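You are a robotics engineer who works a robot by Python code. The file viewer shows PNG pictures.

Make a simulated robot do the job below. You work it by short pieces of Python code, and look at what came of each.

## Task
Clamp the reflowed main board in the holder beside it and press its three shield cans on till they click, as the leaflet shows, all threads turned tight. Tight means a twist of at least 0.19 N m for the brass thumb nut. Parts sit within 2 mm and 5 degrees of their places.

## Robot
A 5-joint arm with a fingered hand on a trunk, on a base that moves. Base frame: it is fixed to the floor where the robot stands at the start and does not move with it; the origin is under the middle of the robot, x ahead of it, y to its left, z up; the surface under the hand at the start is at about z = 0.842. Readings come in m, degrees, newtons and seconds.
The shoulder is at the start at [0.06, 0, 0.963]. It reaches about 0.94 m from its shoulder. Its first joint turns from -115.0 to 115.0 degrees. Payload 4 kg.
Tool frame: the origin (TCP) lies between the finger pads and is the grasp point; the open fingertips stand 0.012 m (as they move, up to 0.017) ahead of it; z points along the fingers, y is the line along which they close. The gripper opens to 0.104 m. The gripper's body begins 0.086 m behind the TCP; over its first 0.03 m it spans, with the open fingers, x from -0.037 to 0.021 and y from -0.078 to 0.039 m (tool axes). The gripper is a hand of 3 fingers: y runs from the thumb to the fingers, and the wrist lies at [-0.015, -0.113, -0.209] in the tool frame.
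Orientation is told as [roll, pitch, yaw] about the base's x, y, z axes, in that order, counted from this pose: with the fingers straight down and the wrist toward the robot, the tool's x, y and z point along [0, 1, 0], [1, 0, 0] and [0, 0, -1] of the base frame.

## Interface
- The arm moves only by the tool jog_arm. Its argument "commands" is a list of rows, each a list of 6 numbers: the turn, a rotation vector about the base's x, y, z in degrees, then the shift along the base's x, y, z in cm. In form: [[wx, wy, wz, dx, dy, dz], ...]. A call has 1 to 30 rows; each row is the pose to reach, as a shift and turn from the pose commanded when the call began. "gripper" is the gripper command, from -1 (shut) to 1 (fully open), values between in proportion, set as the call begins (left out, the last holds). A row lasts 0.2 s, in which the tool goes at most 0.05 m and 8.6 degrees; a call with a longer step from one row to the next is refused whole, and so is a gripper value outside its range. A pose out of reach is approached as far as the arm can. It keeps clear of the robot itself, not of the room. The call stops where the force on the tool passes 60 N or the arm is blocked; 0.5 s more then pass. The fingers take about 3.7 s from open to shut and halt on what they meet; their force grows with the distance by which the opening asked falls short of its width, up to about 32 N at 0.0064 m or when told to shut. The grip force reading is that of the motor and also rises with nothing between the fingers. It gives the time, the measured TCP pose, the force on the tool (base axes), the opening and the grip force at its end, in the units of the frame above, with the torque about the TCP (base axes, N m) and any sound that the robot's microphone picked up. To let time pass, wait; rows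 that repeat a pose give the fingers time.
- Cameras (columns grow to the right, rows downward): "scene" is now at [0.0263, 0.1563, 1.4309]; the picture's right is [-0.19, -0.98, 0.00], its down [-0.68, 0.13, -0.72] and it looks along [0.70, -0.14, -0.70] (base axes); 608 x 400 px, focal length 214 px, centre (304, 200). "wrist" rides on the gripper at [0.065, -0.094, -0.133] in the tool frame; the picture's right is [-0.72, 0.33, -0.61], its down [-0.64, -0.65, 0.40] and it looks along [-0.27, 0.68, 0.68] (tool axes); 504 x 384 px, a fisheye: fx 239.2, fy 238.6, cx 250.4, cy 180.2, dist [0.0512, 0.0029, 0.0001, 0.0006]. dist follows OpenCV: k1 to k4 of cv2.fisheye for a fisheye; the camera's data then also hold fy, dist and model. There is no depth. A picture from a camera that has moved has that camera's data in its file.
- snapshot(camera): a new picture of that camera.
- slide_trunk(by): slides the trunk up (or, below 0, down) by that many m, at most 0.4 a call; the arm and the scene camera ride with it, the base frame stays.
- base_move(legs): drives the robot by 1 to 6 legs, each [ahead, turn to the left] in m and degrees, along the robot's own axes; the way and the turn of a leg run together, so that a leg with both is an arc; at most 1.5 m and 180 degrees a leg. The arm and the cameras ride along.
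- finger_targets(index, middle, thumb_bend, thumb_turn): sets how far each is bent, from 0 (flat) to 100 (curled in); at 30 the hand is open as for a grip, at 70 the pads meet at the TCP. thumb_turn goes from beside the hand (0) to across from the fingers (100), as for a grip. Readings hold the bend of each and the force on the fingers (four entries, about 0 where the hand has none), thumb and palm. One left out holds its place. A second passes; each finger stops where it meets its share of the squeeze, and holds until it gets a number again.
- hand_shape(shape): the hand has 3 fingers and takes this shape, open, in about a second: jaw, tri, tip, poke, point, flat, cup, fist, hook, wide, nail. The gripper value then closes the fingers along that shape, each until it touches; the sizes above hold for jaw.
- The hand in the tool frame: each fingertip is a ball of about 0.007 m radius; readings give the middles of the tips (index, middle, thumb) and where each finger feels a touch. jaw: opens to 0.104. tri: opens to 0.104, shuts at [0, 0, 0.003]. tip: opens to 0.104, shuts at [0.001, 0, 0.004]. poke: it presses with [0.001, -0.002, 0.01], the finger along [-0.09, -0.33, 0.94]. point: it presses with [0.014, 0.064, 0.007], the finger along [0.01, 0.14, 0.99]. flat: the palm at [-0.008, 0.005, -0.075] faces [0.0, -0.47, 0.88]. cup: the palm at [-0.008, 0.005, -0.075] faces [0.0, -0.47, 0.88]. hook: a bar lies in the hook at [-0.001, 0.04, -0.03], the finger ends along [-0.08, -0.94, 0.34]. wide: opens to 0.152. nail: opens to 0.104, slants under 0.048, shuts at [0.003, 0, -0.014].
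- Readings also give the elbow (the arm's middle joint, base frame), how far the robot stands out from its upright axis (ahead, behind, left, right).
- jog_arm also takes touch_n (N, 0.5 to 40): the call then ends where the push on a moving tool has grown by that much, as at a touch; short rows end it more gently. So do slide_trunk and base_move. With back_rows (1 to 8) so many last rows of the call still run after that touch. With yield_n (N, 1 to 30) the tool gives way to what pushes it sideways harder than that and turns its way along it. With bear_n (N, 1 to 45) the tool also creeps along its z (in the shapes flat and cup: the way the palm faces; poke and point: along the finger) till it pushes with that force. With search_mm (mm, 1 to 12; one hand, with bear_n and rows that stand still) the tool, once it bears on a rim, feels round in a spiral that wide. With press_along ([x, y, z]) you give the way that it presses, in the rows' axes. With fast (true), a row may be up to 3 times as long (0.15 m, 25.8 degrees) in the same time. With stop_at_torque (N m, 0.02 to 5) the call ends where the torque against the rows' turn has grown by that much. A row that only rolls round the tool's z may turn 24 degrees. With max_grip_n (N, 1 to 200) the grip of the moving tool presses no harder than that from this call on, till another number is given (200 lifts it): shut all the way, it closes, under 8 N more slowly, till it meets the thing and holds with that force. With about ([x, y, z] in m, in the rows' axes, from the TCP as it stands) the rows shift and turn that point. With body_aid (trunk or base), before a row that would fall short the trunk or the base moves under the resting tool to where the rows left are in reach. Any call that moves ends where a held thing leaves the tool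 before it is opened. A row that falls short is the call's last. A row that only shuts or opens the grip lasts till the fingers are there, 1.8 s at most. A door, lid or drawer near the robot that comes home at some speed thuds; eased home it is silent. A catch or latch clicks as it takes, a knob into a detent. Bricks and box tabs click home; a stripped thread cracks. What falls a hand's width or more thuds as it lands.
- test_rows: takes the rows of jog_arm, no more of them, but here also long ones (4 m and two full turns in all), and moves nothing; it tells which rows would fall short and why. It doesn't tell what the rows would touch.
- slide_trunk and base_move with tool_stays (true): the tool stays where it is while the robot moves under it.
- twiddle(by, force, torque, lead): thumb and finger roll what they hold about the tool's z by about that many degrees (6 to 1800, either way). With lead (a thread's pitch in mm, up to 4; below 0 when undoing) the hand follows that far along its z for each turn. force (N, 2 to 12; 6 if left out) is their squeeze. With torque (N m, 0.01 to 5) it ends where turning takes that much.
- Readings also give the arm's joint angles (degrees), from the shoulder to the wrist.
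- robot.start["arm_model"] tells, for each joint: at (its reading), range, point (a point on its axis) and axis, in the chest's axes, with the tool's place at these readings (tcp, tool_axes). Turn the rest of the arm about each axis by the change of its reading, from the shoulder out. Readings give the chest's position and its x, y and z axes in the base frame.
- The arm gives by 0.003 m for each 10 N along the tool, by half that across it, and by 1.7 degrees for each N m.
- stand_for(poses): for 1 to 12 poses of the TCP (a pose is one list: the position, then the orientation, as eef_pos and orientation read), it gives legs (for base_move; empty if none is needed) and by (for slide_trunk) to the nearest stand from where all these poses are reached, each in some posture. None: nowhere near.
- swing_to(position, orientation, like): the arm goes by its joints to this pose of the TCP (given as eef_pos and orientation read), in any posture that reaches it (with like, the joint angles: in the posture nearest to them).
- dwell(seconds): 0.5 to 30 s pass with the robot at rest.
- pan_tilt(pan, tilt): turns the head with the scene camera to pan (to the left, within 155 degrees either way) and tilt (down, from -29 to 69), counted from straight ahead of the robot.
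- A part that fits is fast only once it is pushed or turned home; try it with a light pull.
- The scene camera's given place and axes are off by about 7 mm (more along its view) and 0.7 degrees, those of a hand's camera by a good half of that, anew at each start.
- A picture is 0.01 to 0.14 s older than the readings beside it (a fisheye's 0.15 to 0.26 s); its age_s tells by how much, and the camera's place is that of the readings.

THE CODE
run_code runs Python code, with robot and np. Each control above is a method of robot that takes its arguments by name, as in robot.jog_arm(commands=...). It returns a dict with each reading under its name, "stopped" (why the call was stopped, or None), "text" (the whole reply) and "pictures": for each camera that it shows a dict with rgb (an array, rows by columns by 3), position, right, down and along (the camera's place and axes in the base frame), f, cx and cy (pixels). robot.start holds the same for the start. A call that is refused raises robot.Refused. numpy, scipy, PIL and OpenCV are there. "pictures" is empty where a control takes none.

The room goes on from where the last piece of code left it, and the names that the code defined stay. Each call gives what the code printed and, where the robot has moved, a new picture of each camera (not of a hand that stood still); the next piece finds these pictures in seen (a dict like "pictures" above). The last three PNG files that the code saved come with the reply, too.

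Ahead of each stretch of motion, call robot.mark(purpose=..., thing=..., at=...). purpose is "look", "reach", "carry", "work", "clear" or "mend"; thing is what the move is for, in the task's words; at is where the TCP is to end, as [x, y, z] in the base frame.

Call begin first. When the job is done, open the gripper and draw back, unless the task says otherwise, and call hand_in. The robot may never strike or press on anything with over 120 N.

Request:
begin()

```text
The code runs in /workdir/runs/start0.
time_s: 0.0
eef_pos: [0.5644, 0.0073, 1.0202]
orientation: [-0.4, -0.1, -0.3]
force: [0.0, -0.1, -0.6]
moment: [0.01, 0.0, 0.01]
finger_gap: 0.1036
grasp_force: 0.0
shape: jaw
bend: [30.0, 30.0, 30.0, 97.0]
finger forces: [0.1, 0.0, 0.0, 0.0, 0.0, 0.0]
fingertips: [[0.0061, 0.058, 0.0029], [-0.0107, 0.0587, 0.004], [-0.0002, -0.0591, 0.0024]]
joint angles: [0.9, 0.8, 0.0, 107.1, 0.0, 35.2, -0.7]
elbow: [0.1008, -0.0014, 1.3003]
trunk travel left (down, up): [-0.476, 0.514]
robot x, y, heading: [-0.0009, 0.0038, 0.3]
stands out: [0.64, 0.286, 0.326, 0.326]
chest position: [-0.0004, 0.0001, 0.9636]
chest axes: [[1.0, 0.0, 0.0], [0.0, 1.0, -0.0001], [0.0, 0.0001, 1.0]]
head pan, tilt: [-10.9, 44.2]
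at 0 s; pictures: scene, wrist
```

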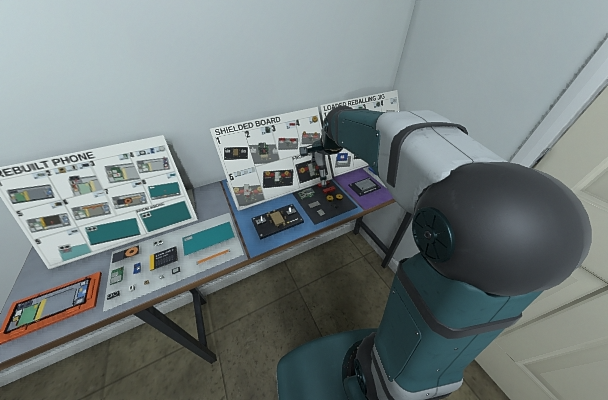

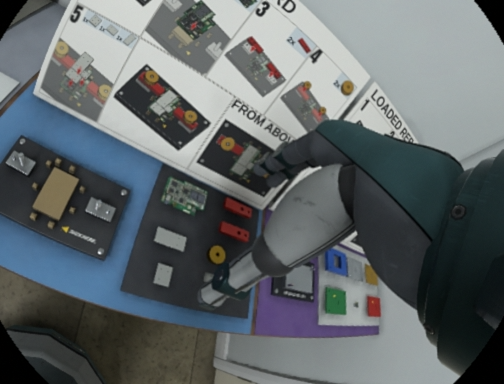

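```python
from PIL import Image
import cv2
print(robot.start.keys())
P=robot.start['pictures']
for k,v in P.items():
    print(k,{a:(b if a!='rgb' else b.shape) for a,b in v.items()})
def crop(p,box,s,name):
    im=Image.fromarray(p['rgb']).crop(box)
    im=im.resize((int(im.width*s),int(im.height*s)),Image.BICUBIC); im.save(name)
crop(P['scene'],(200,90,410,260),6,'a.png')
crop(P['wrist'],(0,0,400,230),3.5,'b.png')
crop(P['wrist'],(0,120,300,340),4.5,'c.png')
print(robot.start['arm_model'])
```

```text
dict_keys(['stopped', 'text', 'time_s', 'eef_pos', 'orientation', 'force', 'moment', 'finger_gap', 'grasp_force', 'shape', 'bend', 'finger forces', 'fingertips', 'joint angles', 'elbow', 'trunk travel left (down, up)', 'robot x, y, heading', 'stands out', 'chest position', 'chest axes', 'head pan, tilt', 'pictures', 'arm_model'])
scene {'position': array([0.0263, 0.1563, 1.4309]), 'right': array([-1.897e-01, -9.818e-01,  1.000e-04]), 'down': array([-0.6841,  0.1321, -0.7173]), 'along': array([ 0.7042, -0.1361, -0.6968]), 'f': 214.0, 'cx': 304.0, 'cy': 200.0, 'age_s': 0.04, 'rgb': (400, 608, 3)}
wrist {'position': array([0.4707, 0.0731, 1.1511]), 'right': array([ 0.3239, -0.7157,  0.6188]), 'down': array([-0.6557, -0.6413, -0.3985]), 'along': array([ 0.6819, -0.2767, -0.677 ]), 'f': 239.2, 'cx': 250.4, 'cy': 180.2, 'fy': 238.6, 'dist': array([0.0512, 0.0029, 0.0001, 0.0006]), 'model': 'fisheye', 'age_s': 0.242, 'rgb': (384, 504, 3)}
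{'at': [0.87, 0.75, 0.0, 107.09, 0.0, 35.17, -0.71], 'range': [[-112.0, 112.0], [-18.0, 155.0], [0.0, 0.0], [2.0, 147.0], [0.0, 0.0], [-115.0, 115.0], [-172.0, 172.0]], 'point': [[0.06, -0.0001, -0.0999], [0.06, -0.0001, 0.0001], [0.0613, -0.0001, 0.1019], [0.1018, -0.0007, 0.3389], [0.2212, -0.0026, 0.3397], [0.4508, -0.006, 0.2659], [0.4929, -0.0067, 0.2099]], 'axis': [[0.0, 0.0001, -1.0], [0.0152, 0.9999, 0.0001], [0.0, 0.0, 0.0], [0.0152, 0.9999, 0.0001], [0.0, 0.0, 0.0], [0.0152, 0.9999, 0.0001], [0.6017, -0.0091, -0.7987]], 'slides': [False, False, False, False, False, False, False], 'tcp': [0.5643, 0.0069, 0.0565], 'tool_axes': [[0.0052, 1.0, -0.0074], [1.0, -0.0052, -0.0001], [-0.0001, -0.0074, -1.0]]}
at 0 s; pictures: a.png, b.png, c.png
```

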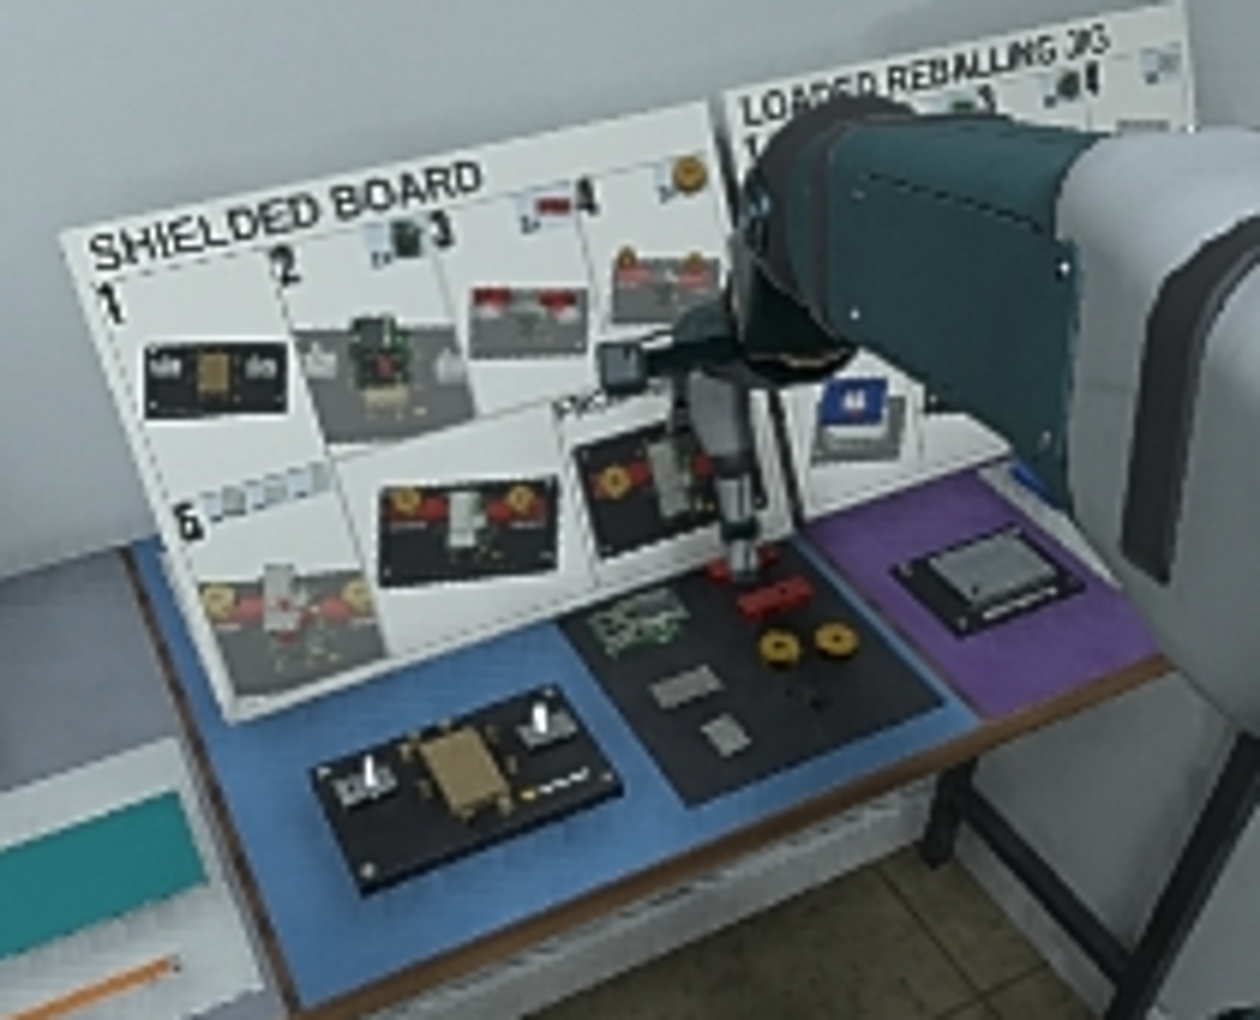

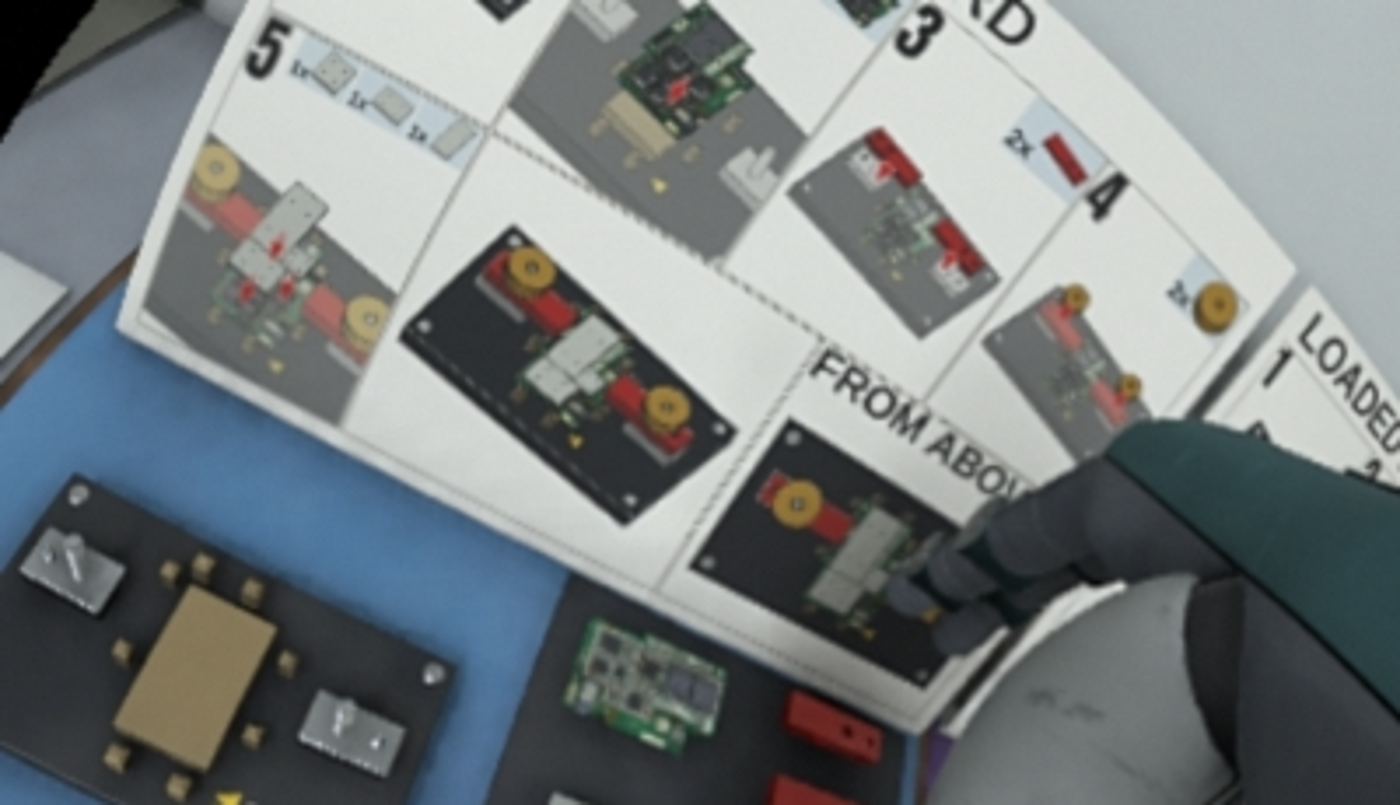

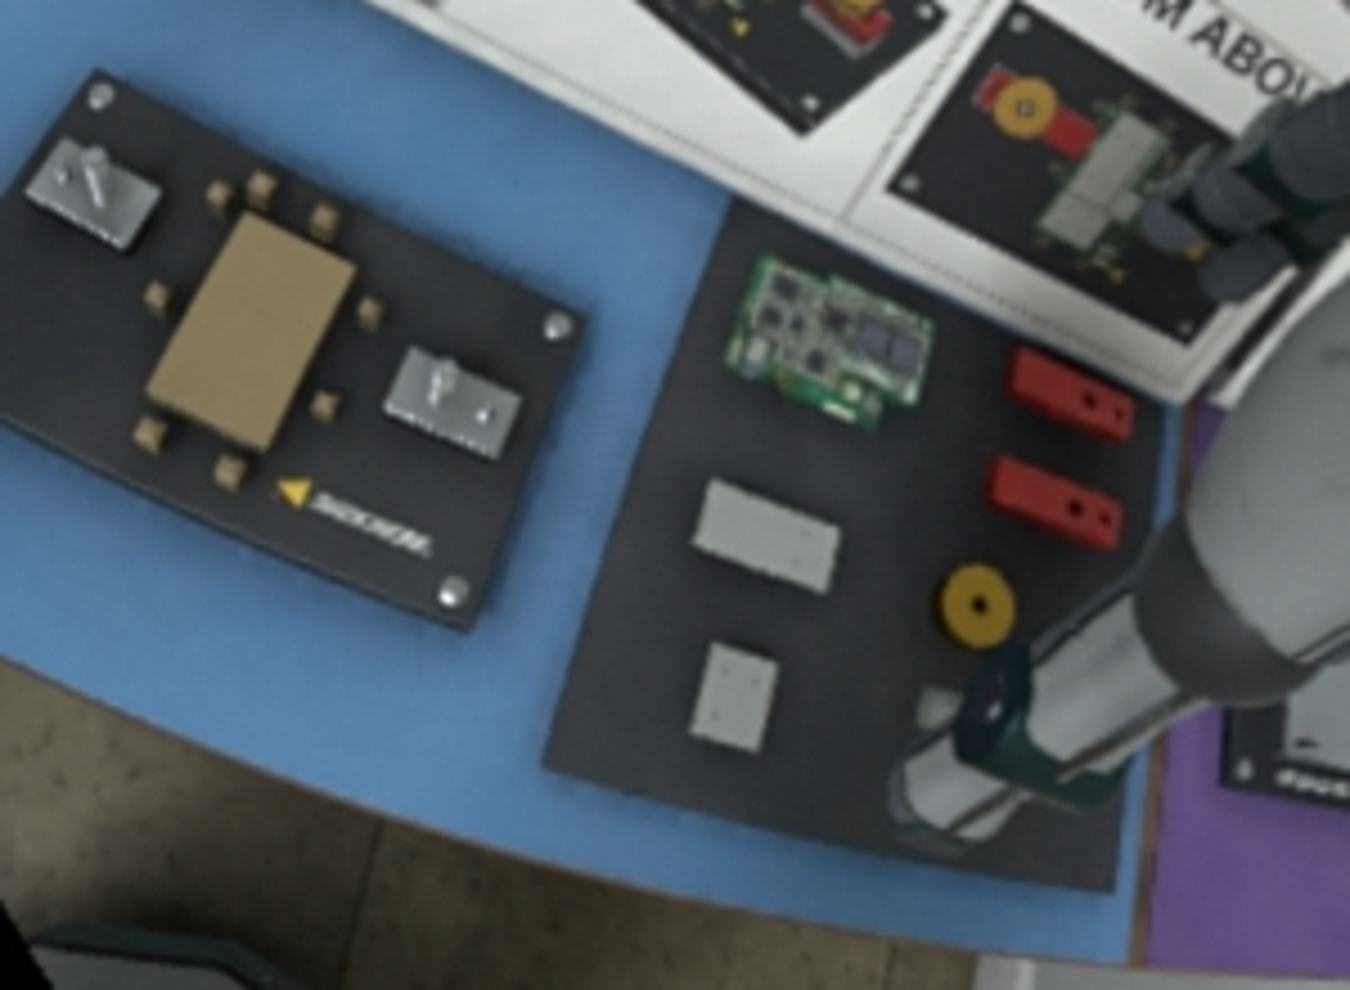

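```python
from scipy.spatial.transform import Rotation as Rot
from PIL import ImageDraw
def camR(p):
    M=np.stack([p['right'],p['down'],p['along']],1); u,s,vt=np.linalg.svd(M); return u@vt
def proj(p,X):
    X=np.asarray(X,float); sh=X.shape[:-1]; X=X.reshape(-1,3)
    c=(X-p['position'])@camR(p)
    if p.get('model')=='fisheye':
        r=np.hypot(c[:,0],c[:,1]); th=np.arctan2(r,c[:,2]); k=p['dist']
        td=th*(1+k[0]*th**2+k[1]*th**4+k[2]*th**6+k[3]*th**8)
        u=p['cx']+p['f']*td*c[:,0]/np.maximum(r,1e-12); v=p['cy']+p['fy']*td*c[:,1]/np.maximum(r,1e-12)
    else:
        u=p['cx']+p['f']*c[:,0]/c[:,2]; v=p['cy']+p['f']*c[:,1]/c[:,2]
    return np.stack([u,v],1).reshape(*sh,2)
def ray(p,uv):
    u,v=uv
    if p.get('model')=='fisheye':
        a=(u-p['cx'])/p['f']; b=(v-p['cy'])/p['fy']; td=np.hypot(a,b); th=td; k=p['dist']
        for _ in range(30): th=td/(1+k[0]*th**2+k[1]*th**4+k[2]*th**6+k[3]*th**8)
        d=np.array([np.sin(th)*a/td,np.sin(th)*b/td,np.cos(th)])
    else:
        d=np.array([(u-p['cx'])/p['f'],(v-p['cy'])/p['f'],1]); d/=np.linalg.norm(d)
    return camR(p)@d
def onz(p,uv,z):
    d=ray(p,uv); return p['position']+d*(z-p['position'][2])/d[2]
def tri(obs):
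    A=np.zeros((3,3));b=np.zeros(3)
    for p,uv in obs:
        d=ray(p,uv);M=np.eye(3)-np.outer(d,d);A+=M;b+=M@p['position']
    X=np.linalg.solve(A,b); return X,[np.round(proj(p,X)-uv,1) for p,uv in obs]
def snap(cam='wrist',n=6):
    L=[robot.snapshot(camera=cam)['pictures'][cam] for i in range(n)]
    p=dict(L[-1]); p['rgbf']=np.mean([l['rgb'].astype(np.float32) for l in L],0); p['rgb']=np.clip(p['rgbf']+.5,0,255).astype(np.uint8); return p
def top(p,xr,yr,z,res=0.00025,name='t.png',grid=0.01,gam=1.0):
    xs=np.arange(xr[1],xr[0],-res); ys=np.arange(yr[1],yr[0],-res)
    Y,X=np.meshgrid(ys,xs); uv=proj(p,np.stack([X,Y,np.full_like(X,z)],-1)).astype(np.float32)
    im=cv2.remap(p['rgb'],uv[...,0],uv[...,1],cv2.INTER_CUBIC)
    raw=im.copy()
    if gam!=1: im=(255*(im/255.)**gam).astype(np.uint8)
    I=Image.fromarray(im); d=ImageDraw.Draw(I,'RGBA')
    if grid:
        for x in np.arange(np.ceil(xr[0]/grid)*grid,xr[1],grid):
            r=(xr[1]-x)/res; d.line([(0,r),(I.width,r)],fill=(255,255,0,50)); d.text((2,r),'%.3f'%x,fill=(255,255,0,255))
        for y in np.arange(np.ceil(yr[0]/grid)*grid,yr[1],grid):
            c=(yr[1]-y)/res; d.line([(c,0),(c,I.height)],fill=(255,255,0,50)); d.text((c,2),'%.3f'%y,fill=(255,255,0,255))
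    if name: I.save(name)
    return raw
W0=snap('wrist',10); S0=snap('scene',10)
print(np.abs(W0['rgb'].astype(int)-P['wrist']['rgb']).mean())
top(W0,(0.42,0.68),(-0.12,0.30),0.845,0.0003,'a.png',0.02)
top(S0,(0.42,0.68),(-0.12,0.30),0.845,0.0003,'b.png',0.02)
```

```text
6.556048142636684
at 0 s; pictures: a.png, b.png
```

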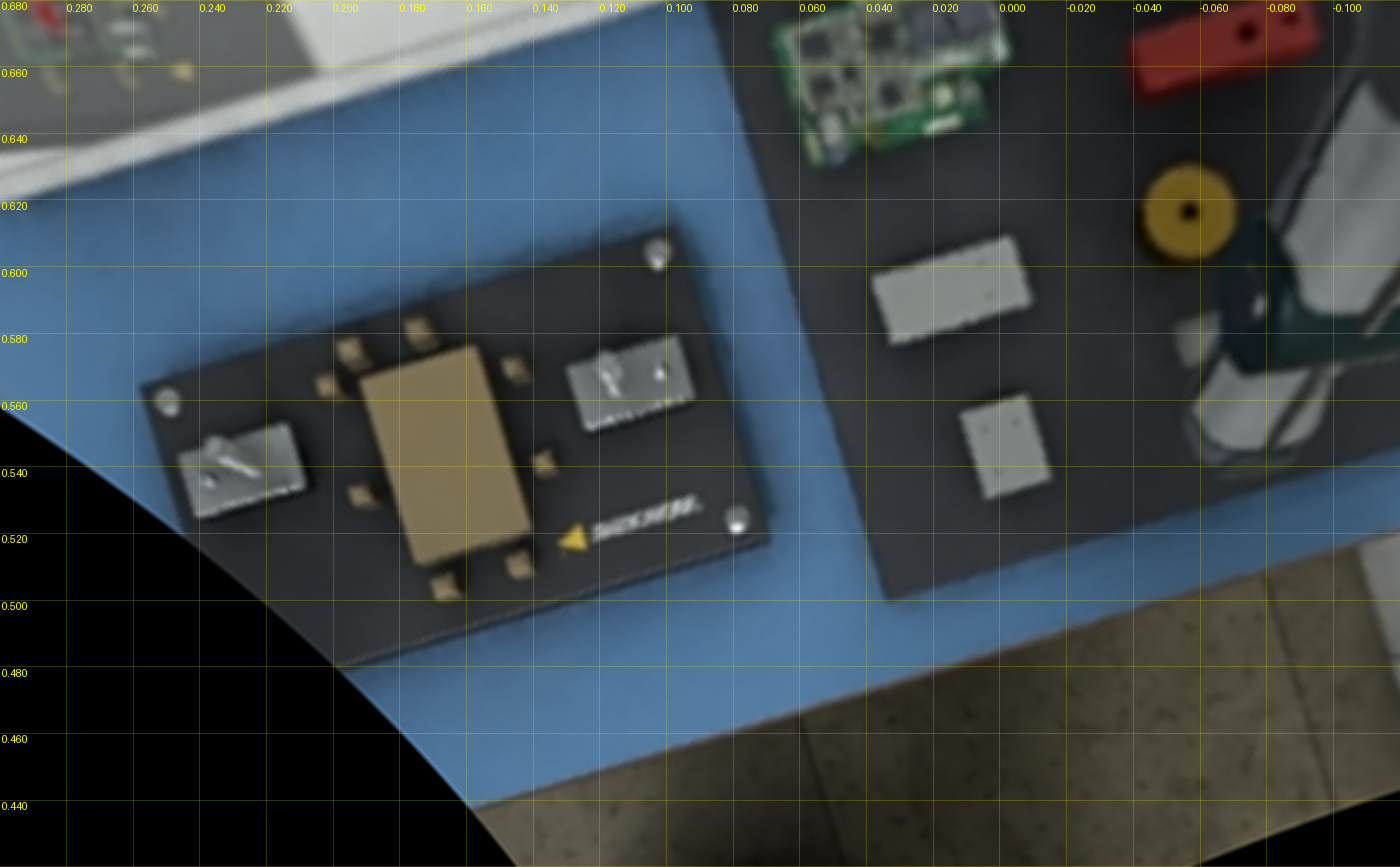

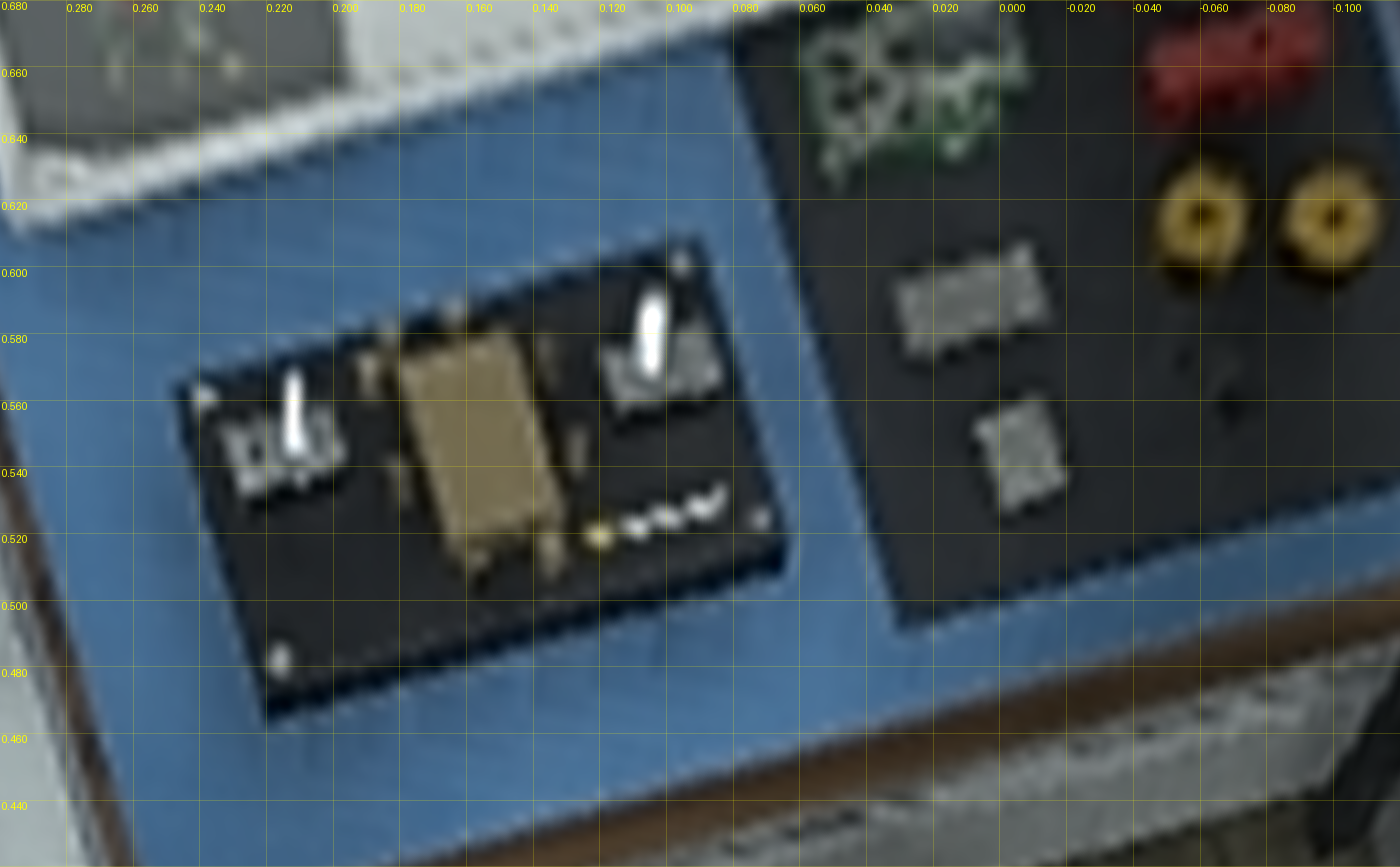

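```python
crop(S0,(0,0,608,400),2.6,'a.png')
crop(W0,(20,0,380,215),4.2,'b.png')
top(S0,(-0.3,1.3),(-1.3,1.0),0.0,0.0016,'c.png',0.1,0.6)
```

```text
at 0 s; pictures: a.png, b.png, c.png
```

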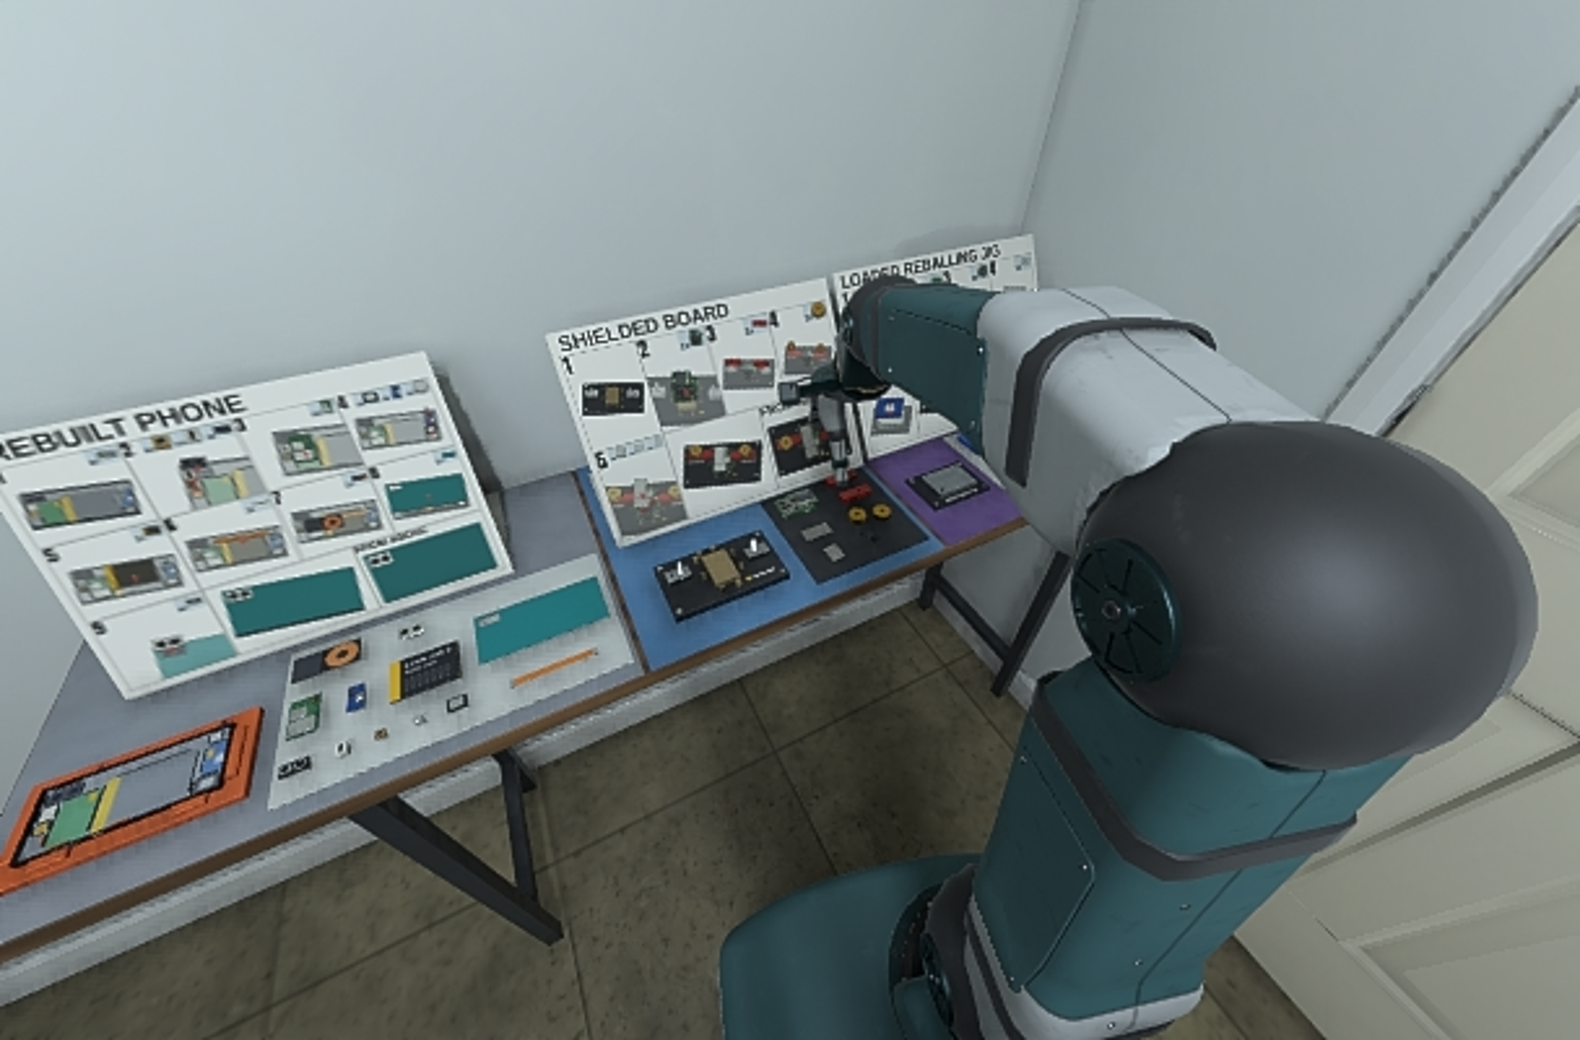

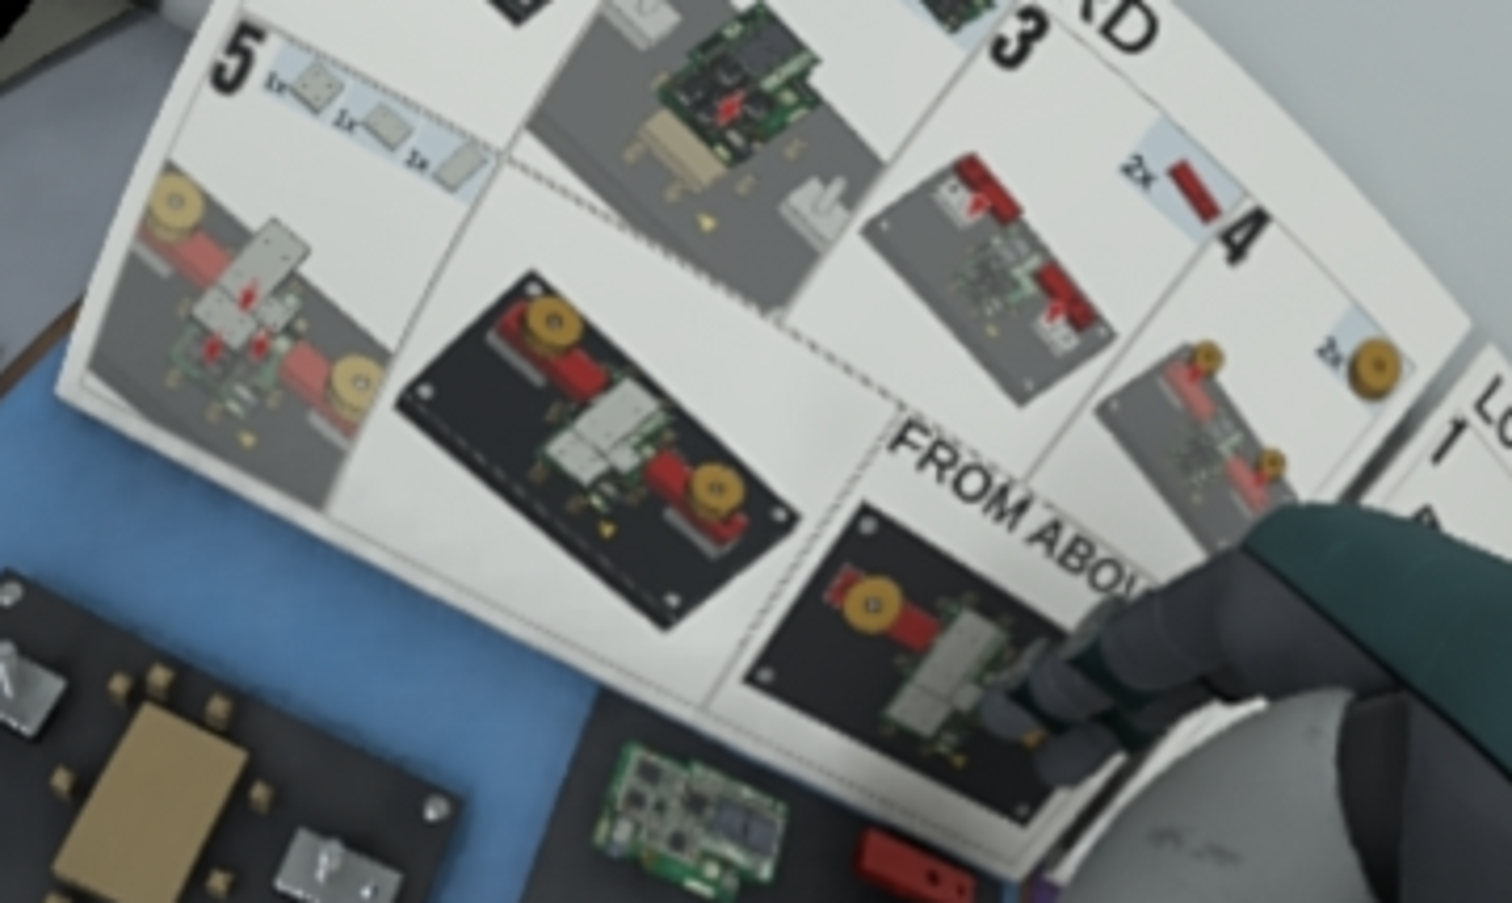

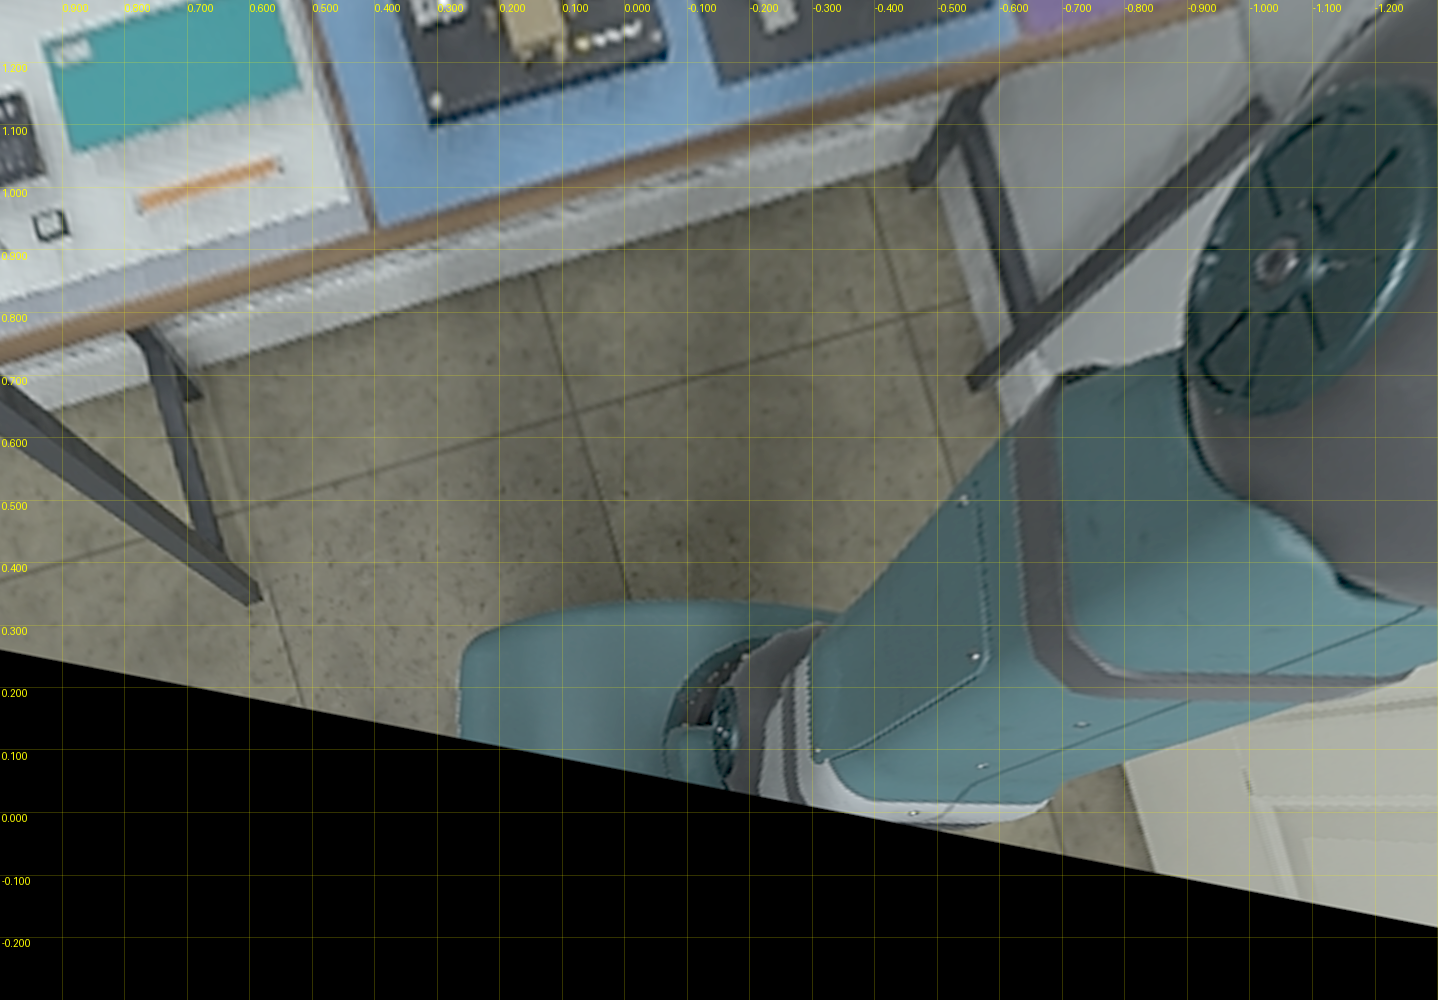

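```python
TH=np.radians(15.7); U=np.array([np.cos(TH),np.sin(TH),0]); V=np.array([-np.sin(TH),np.cos(TH),0]); Z=np.array([0,0,1.])
B=np.stack([U,V,Z],1)
def b2w(a): return np.asarray(a,float)@B.T
def w2b(a): return np.asarray(a,float)@B
np.set_printoptions(precision=4,suppress=True,linewidth=160)
w=lambda x,y:(20+x/4.2-.5,y/4.2-.5); s=lambda x,y:(x/2.6-.5,y/2.6-.5)
for a,b in [((55,392),(620,546)),((1472,322),(826,278)),((1020,872),(862,462))]:
    X,e=tri([(W0,w(*a)),(S0,s(*b))]); print(X,w2b(X),e)
def plane(p,O,ex,ey,w_,h_,res,name,gam=1):
    a,b=np.meshgrid(np.arange(0,w_,res),np.arange(0,h_,res))
    uv=proj(p,O+a[...,None]*ex+b[...,None]*ey).astype(np.float32)
    im=cv2.remap(p['rgb'],uv[...,0],uv[...,1],cv2.INTER_LANCZOS4)
    im=(255*(im/255.)**gam).astype(np.uint8)
    Image.fromarray(im).save(name)
def topb(p,ur,vr,z,res=0.00025,name='t.png',grid=0.01,gam=1.0,pts=()):
    xs=np.arange(ur[1],ur[0],-res); ys=np.arange(vr[1],vr[0],-res)
    Y,X=np.meshgrid(ys,xs); uv=proj(p,b2w(np.stack([X,Y,np.full_like(X,z)],-1))).astype(np.float32)
    im=cv2.remap(p['rgb'],uv[...,0],uv[...,1],cv2.INTER_CUBIC)
    raw=im.copy()
    if gam!=1: im=(255*(im/255.)**gam).astype(np.uint8)
    I=Image.fromarray(im); d=ImageDraw.Draw(I,'RGBA')
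    if grid:
        for x in np.arange(np.ceil(ur[0]/grid)*grid,ur[1],grid):
            r=(ur[1]-x)/res; d.line([(0,r),(I.width,r)],fill=(255,255,0,45)); d.text((2,r),'%.3f'%x,fill=(255,255,0,255))
        for y in np.arange(np.ceil(vr[0]/grid)*grid,vr[1],grid):
            c=(vr[1]-y)/res; d.line([(c,0),(c,I.height)],fill=(255,255,0,45)); d.text((c,2),'%.3f'%y,fill=(255,255,0,255))
    for q in pts:
        r=(ur[1]-q[0])/res;c=(vr[1]-q[1])/res; d.line([(c-5,r),(c+5,r)],fill=(255,0,255,255)); d.line([(c,r-5),(c,r+5)],fill=(255,0,255,255))
    if name: I.save(name)
    return I
topb(W0,(0.48,0.70),(-0.33,-0.08),0.846,0.0002,'a.png',0.01,0.8)
topb(W0,(0.50,0.64),(-0.09,0.11),0.862,0.00015,'b.png',0.01,0.8)
```

```text
[0.6118 0.2958 0.8526] [0.669  0.1192 0.8526] [array([-0.3,  2.5]), array([-0.6, -0.7])]
[ 0.8634 -0.0529  1.1091] [ 0.8169 -0.2846  1.1091] [array([1.5, 3.1]), array([-1.4, -0.3])]
[ 0.7781 -0.1171  0.8112] [ 0.7174 -0.3233  0.8112] [array([0.3, 0. ]), array([-0.1,  0.1])]
at 0 s; pictures: a.png, b.png
```

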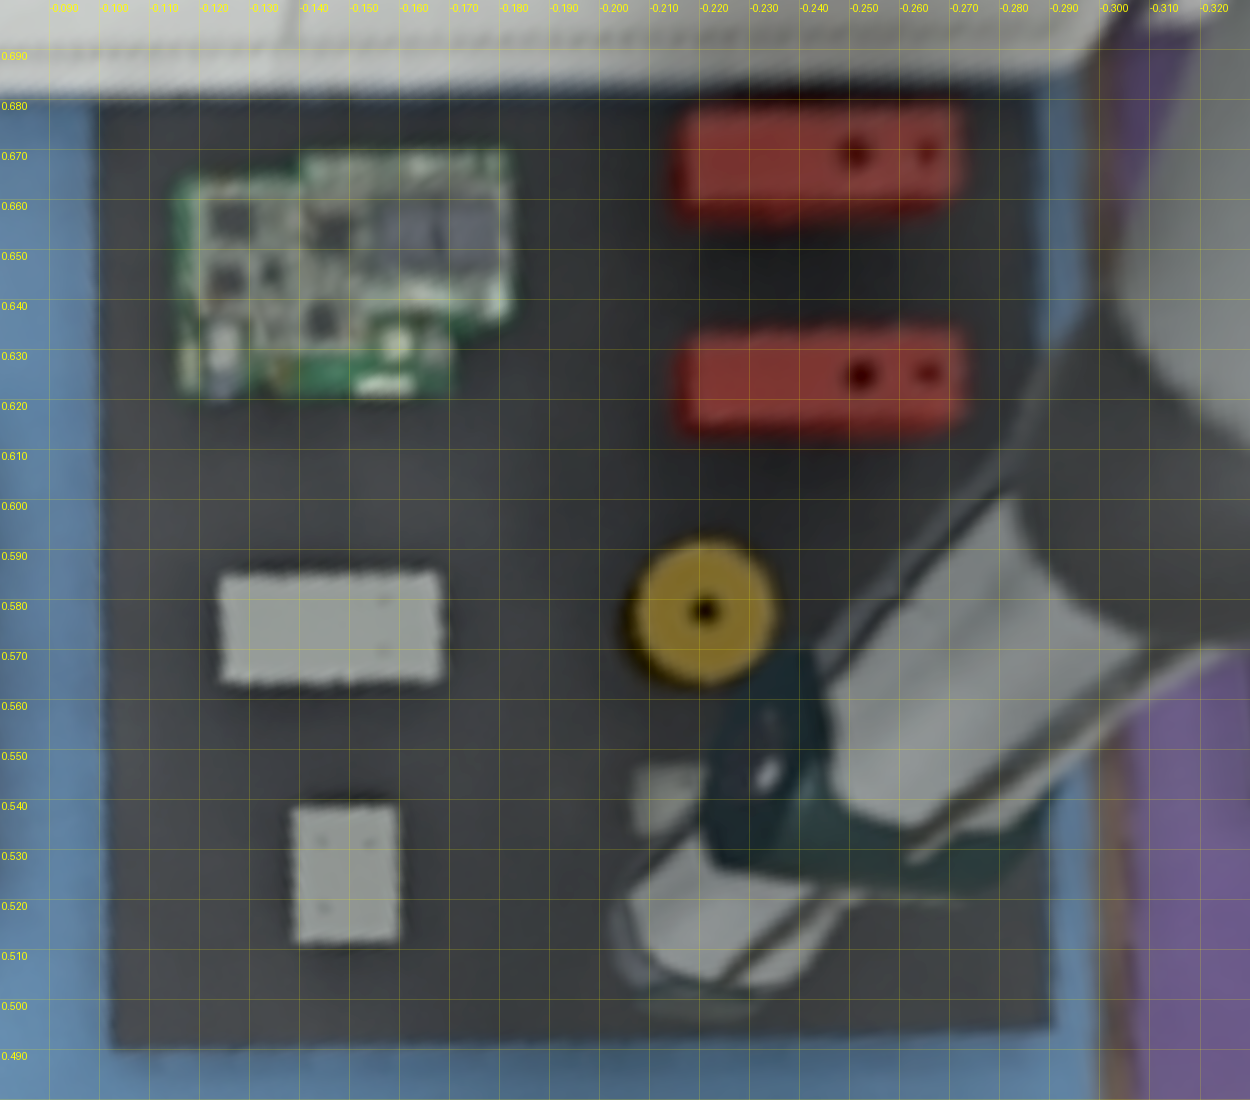

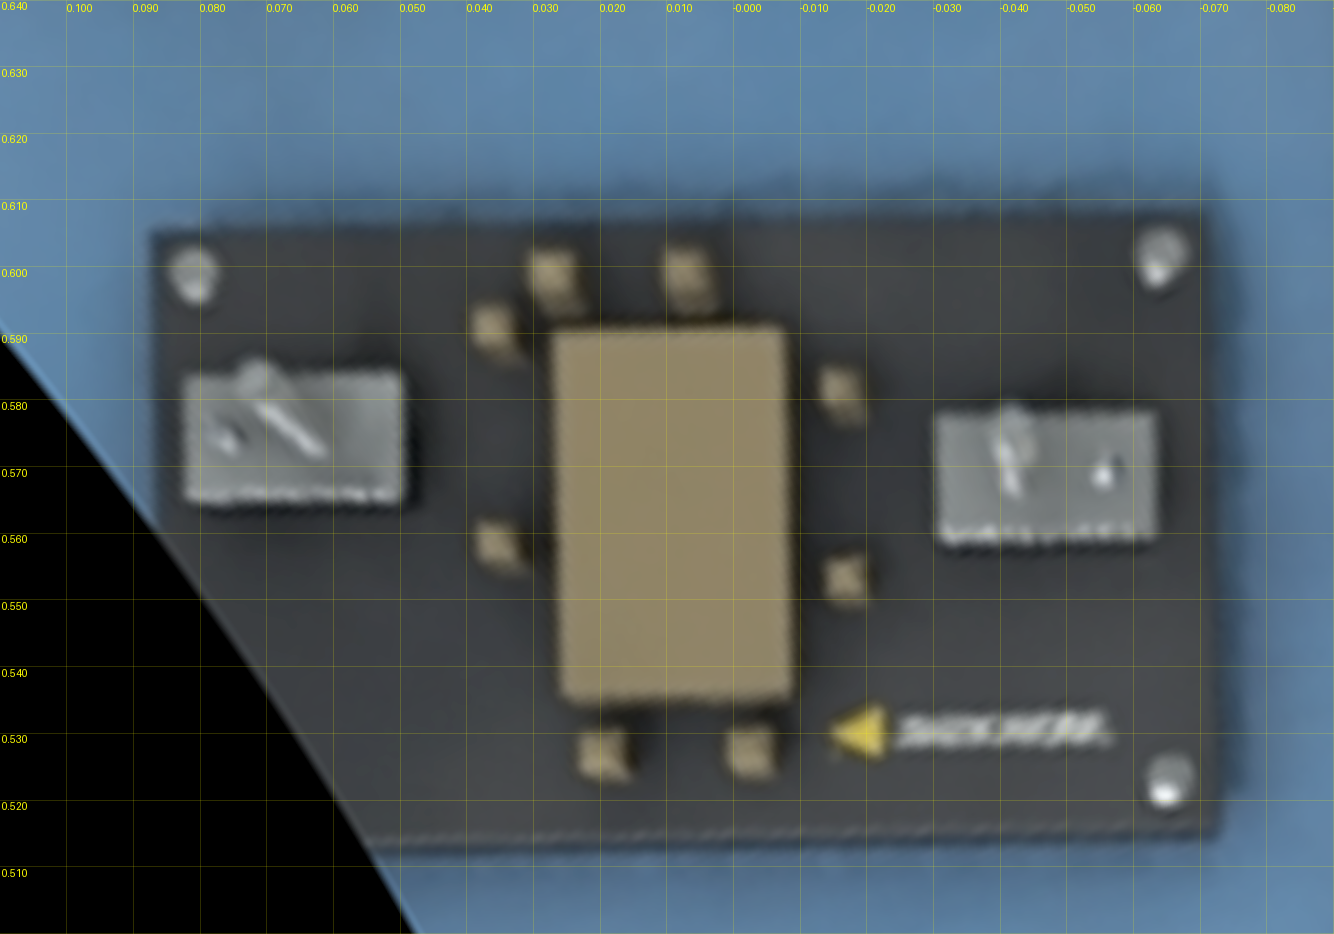

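```python
TH=np.radians(16.7); U=np.array([np.cos(TH),np.sin(TH),0]); V=np.array([-np.sin(TH),np.cos(TH),0]); B=np.stack([U,V,Z],1)
bl=w2b(onz(W0,w(55,392),0.846)); br=w2b(onz(W0,w(1020,872),0.846)); print(bl,br)
# top right corner: the same v as bottom right
d=w2b(ray(W0,w(1472,322))); o=w2b(W0['position']); tr=o+d*(br[1]-o[1])/d[1]; print(tr)
up=(tr-br); L=np.linalg.norm(up); up/=L; print(L,up,np.degrees(np.arctan2(up[0],up[2])))
LO=b2w(bl+up*L); Lx=-V; Ly=-b2w(up)
plane(W0,LO,Lx,Ly,0.42,L,0.0003,'a.png')
plane(W0,LO+Ly*0.16,Lx,Ly,0.28,0.14,0.00018,'b.png',0.8)
plane(W0,LO+Ly*0.04+Lx*0.09,Lx,Ly,0.14,0.13,0.00012,'c.png',0.7)
```

```text
[0.6794 0.114  0.846 ] [ 0.6868 -0.3073  0.846 ]
[ 0.8342 -0.3073  1.1076]
0.3003080434208816 [0.4909 0.     0.8712] 29.39833996558875
at 0 s; pictures: a.png, b.png, c.png
```

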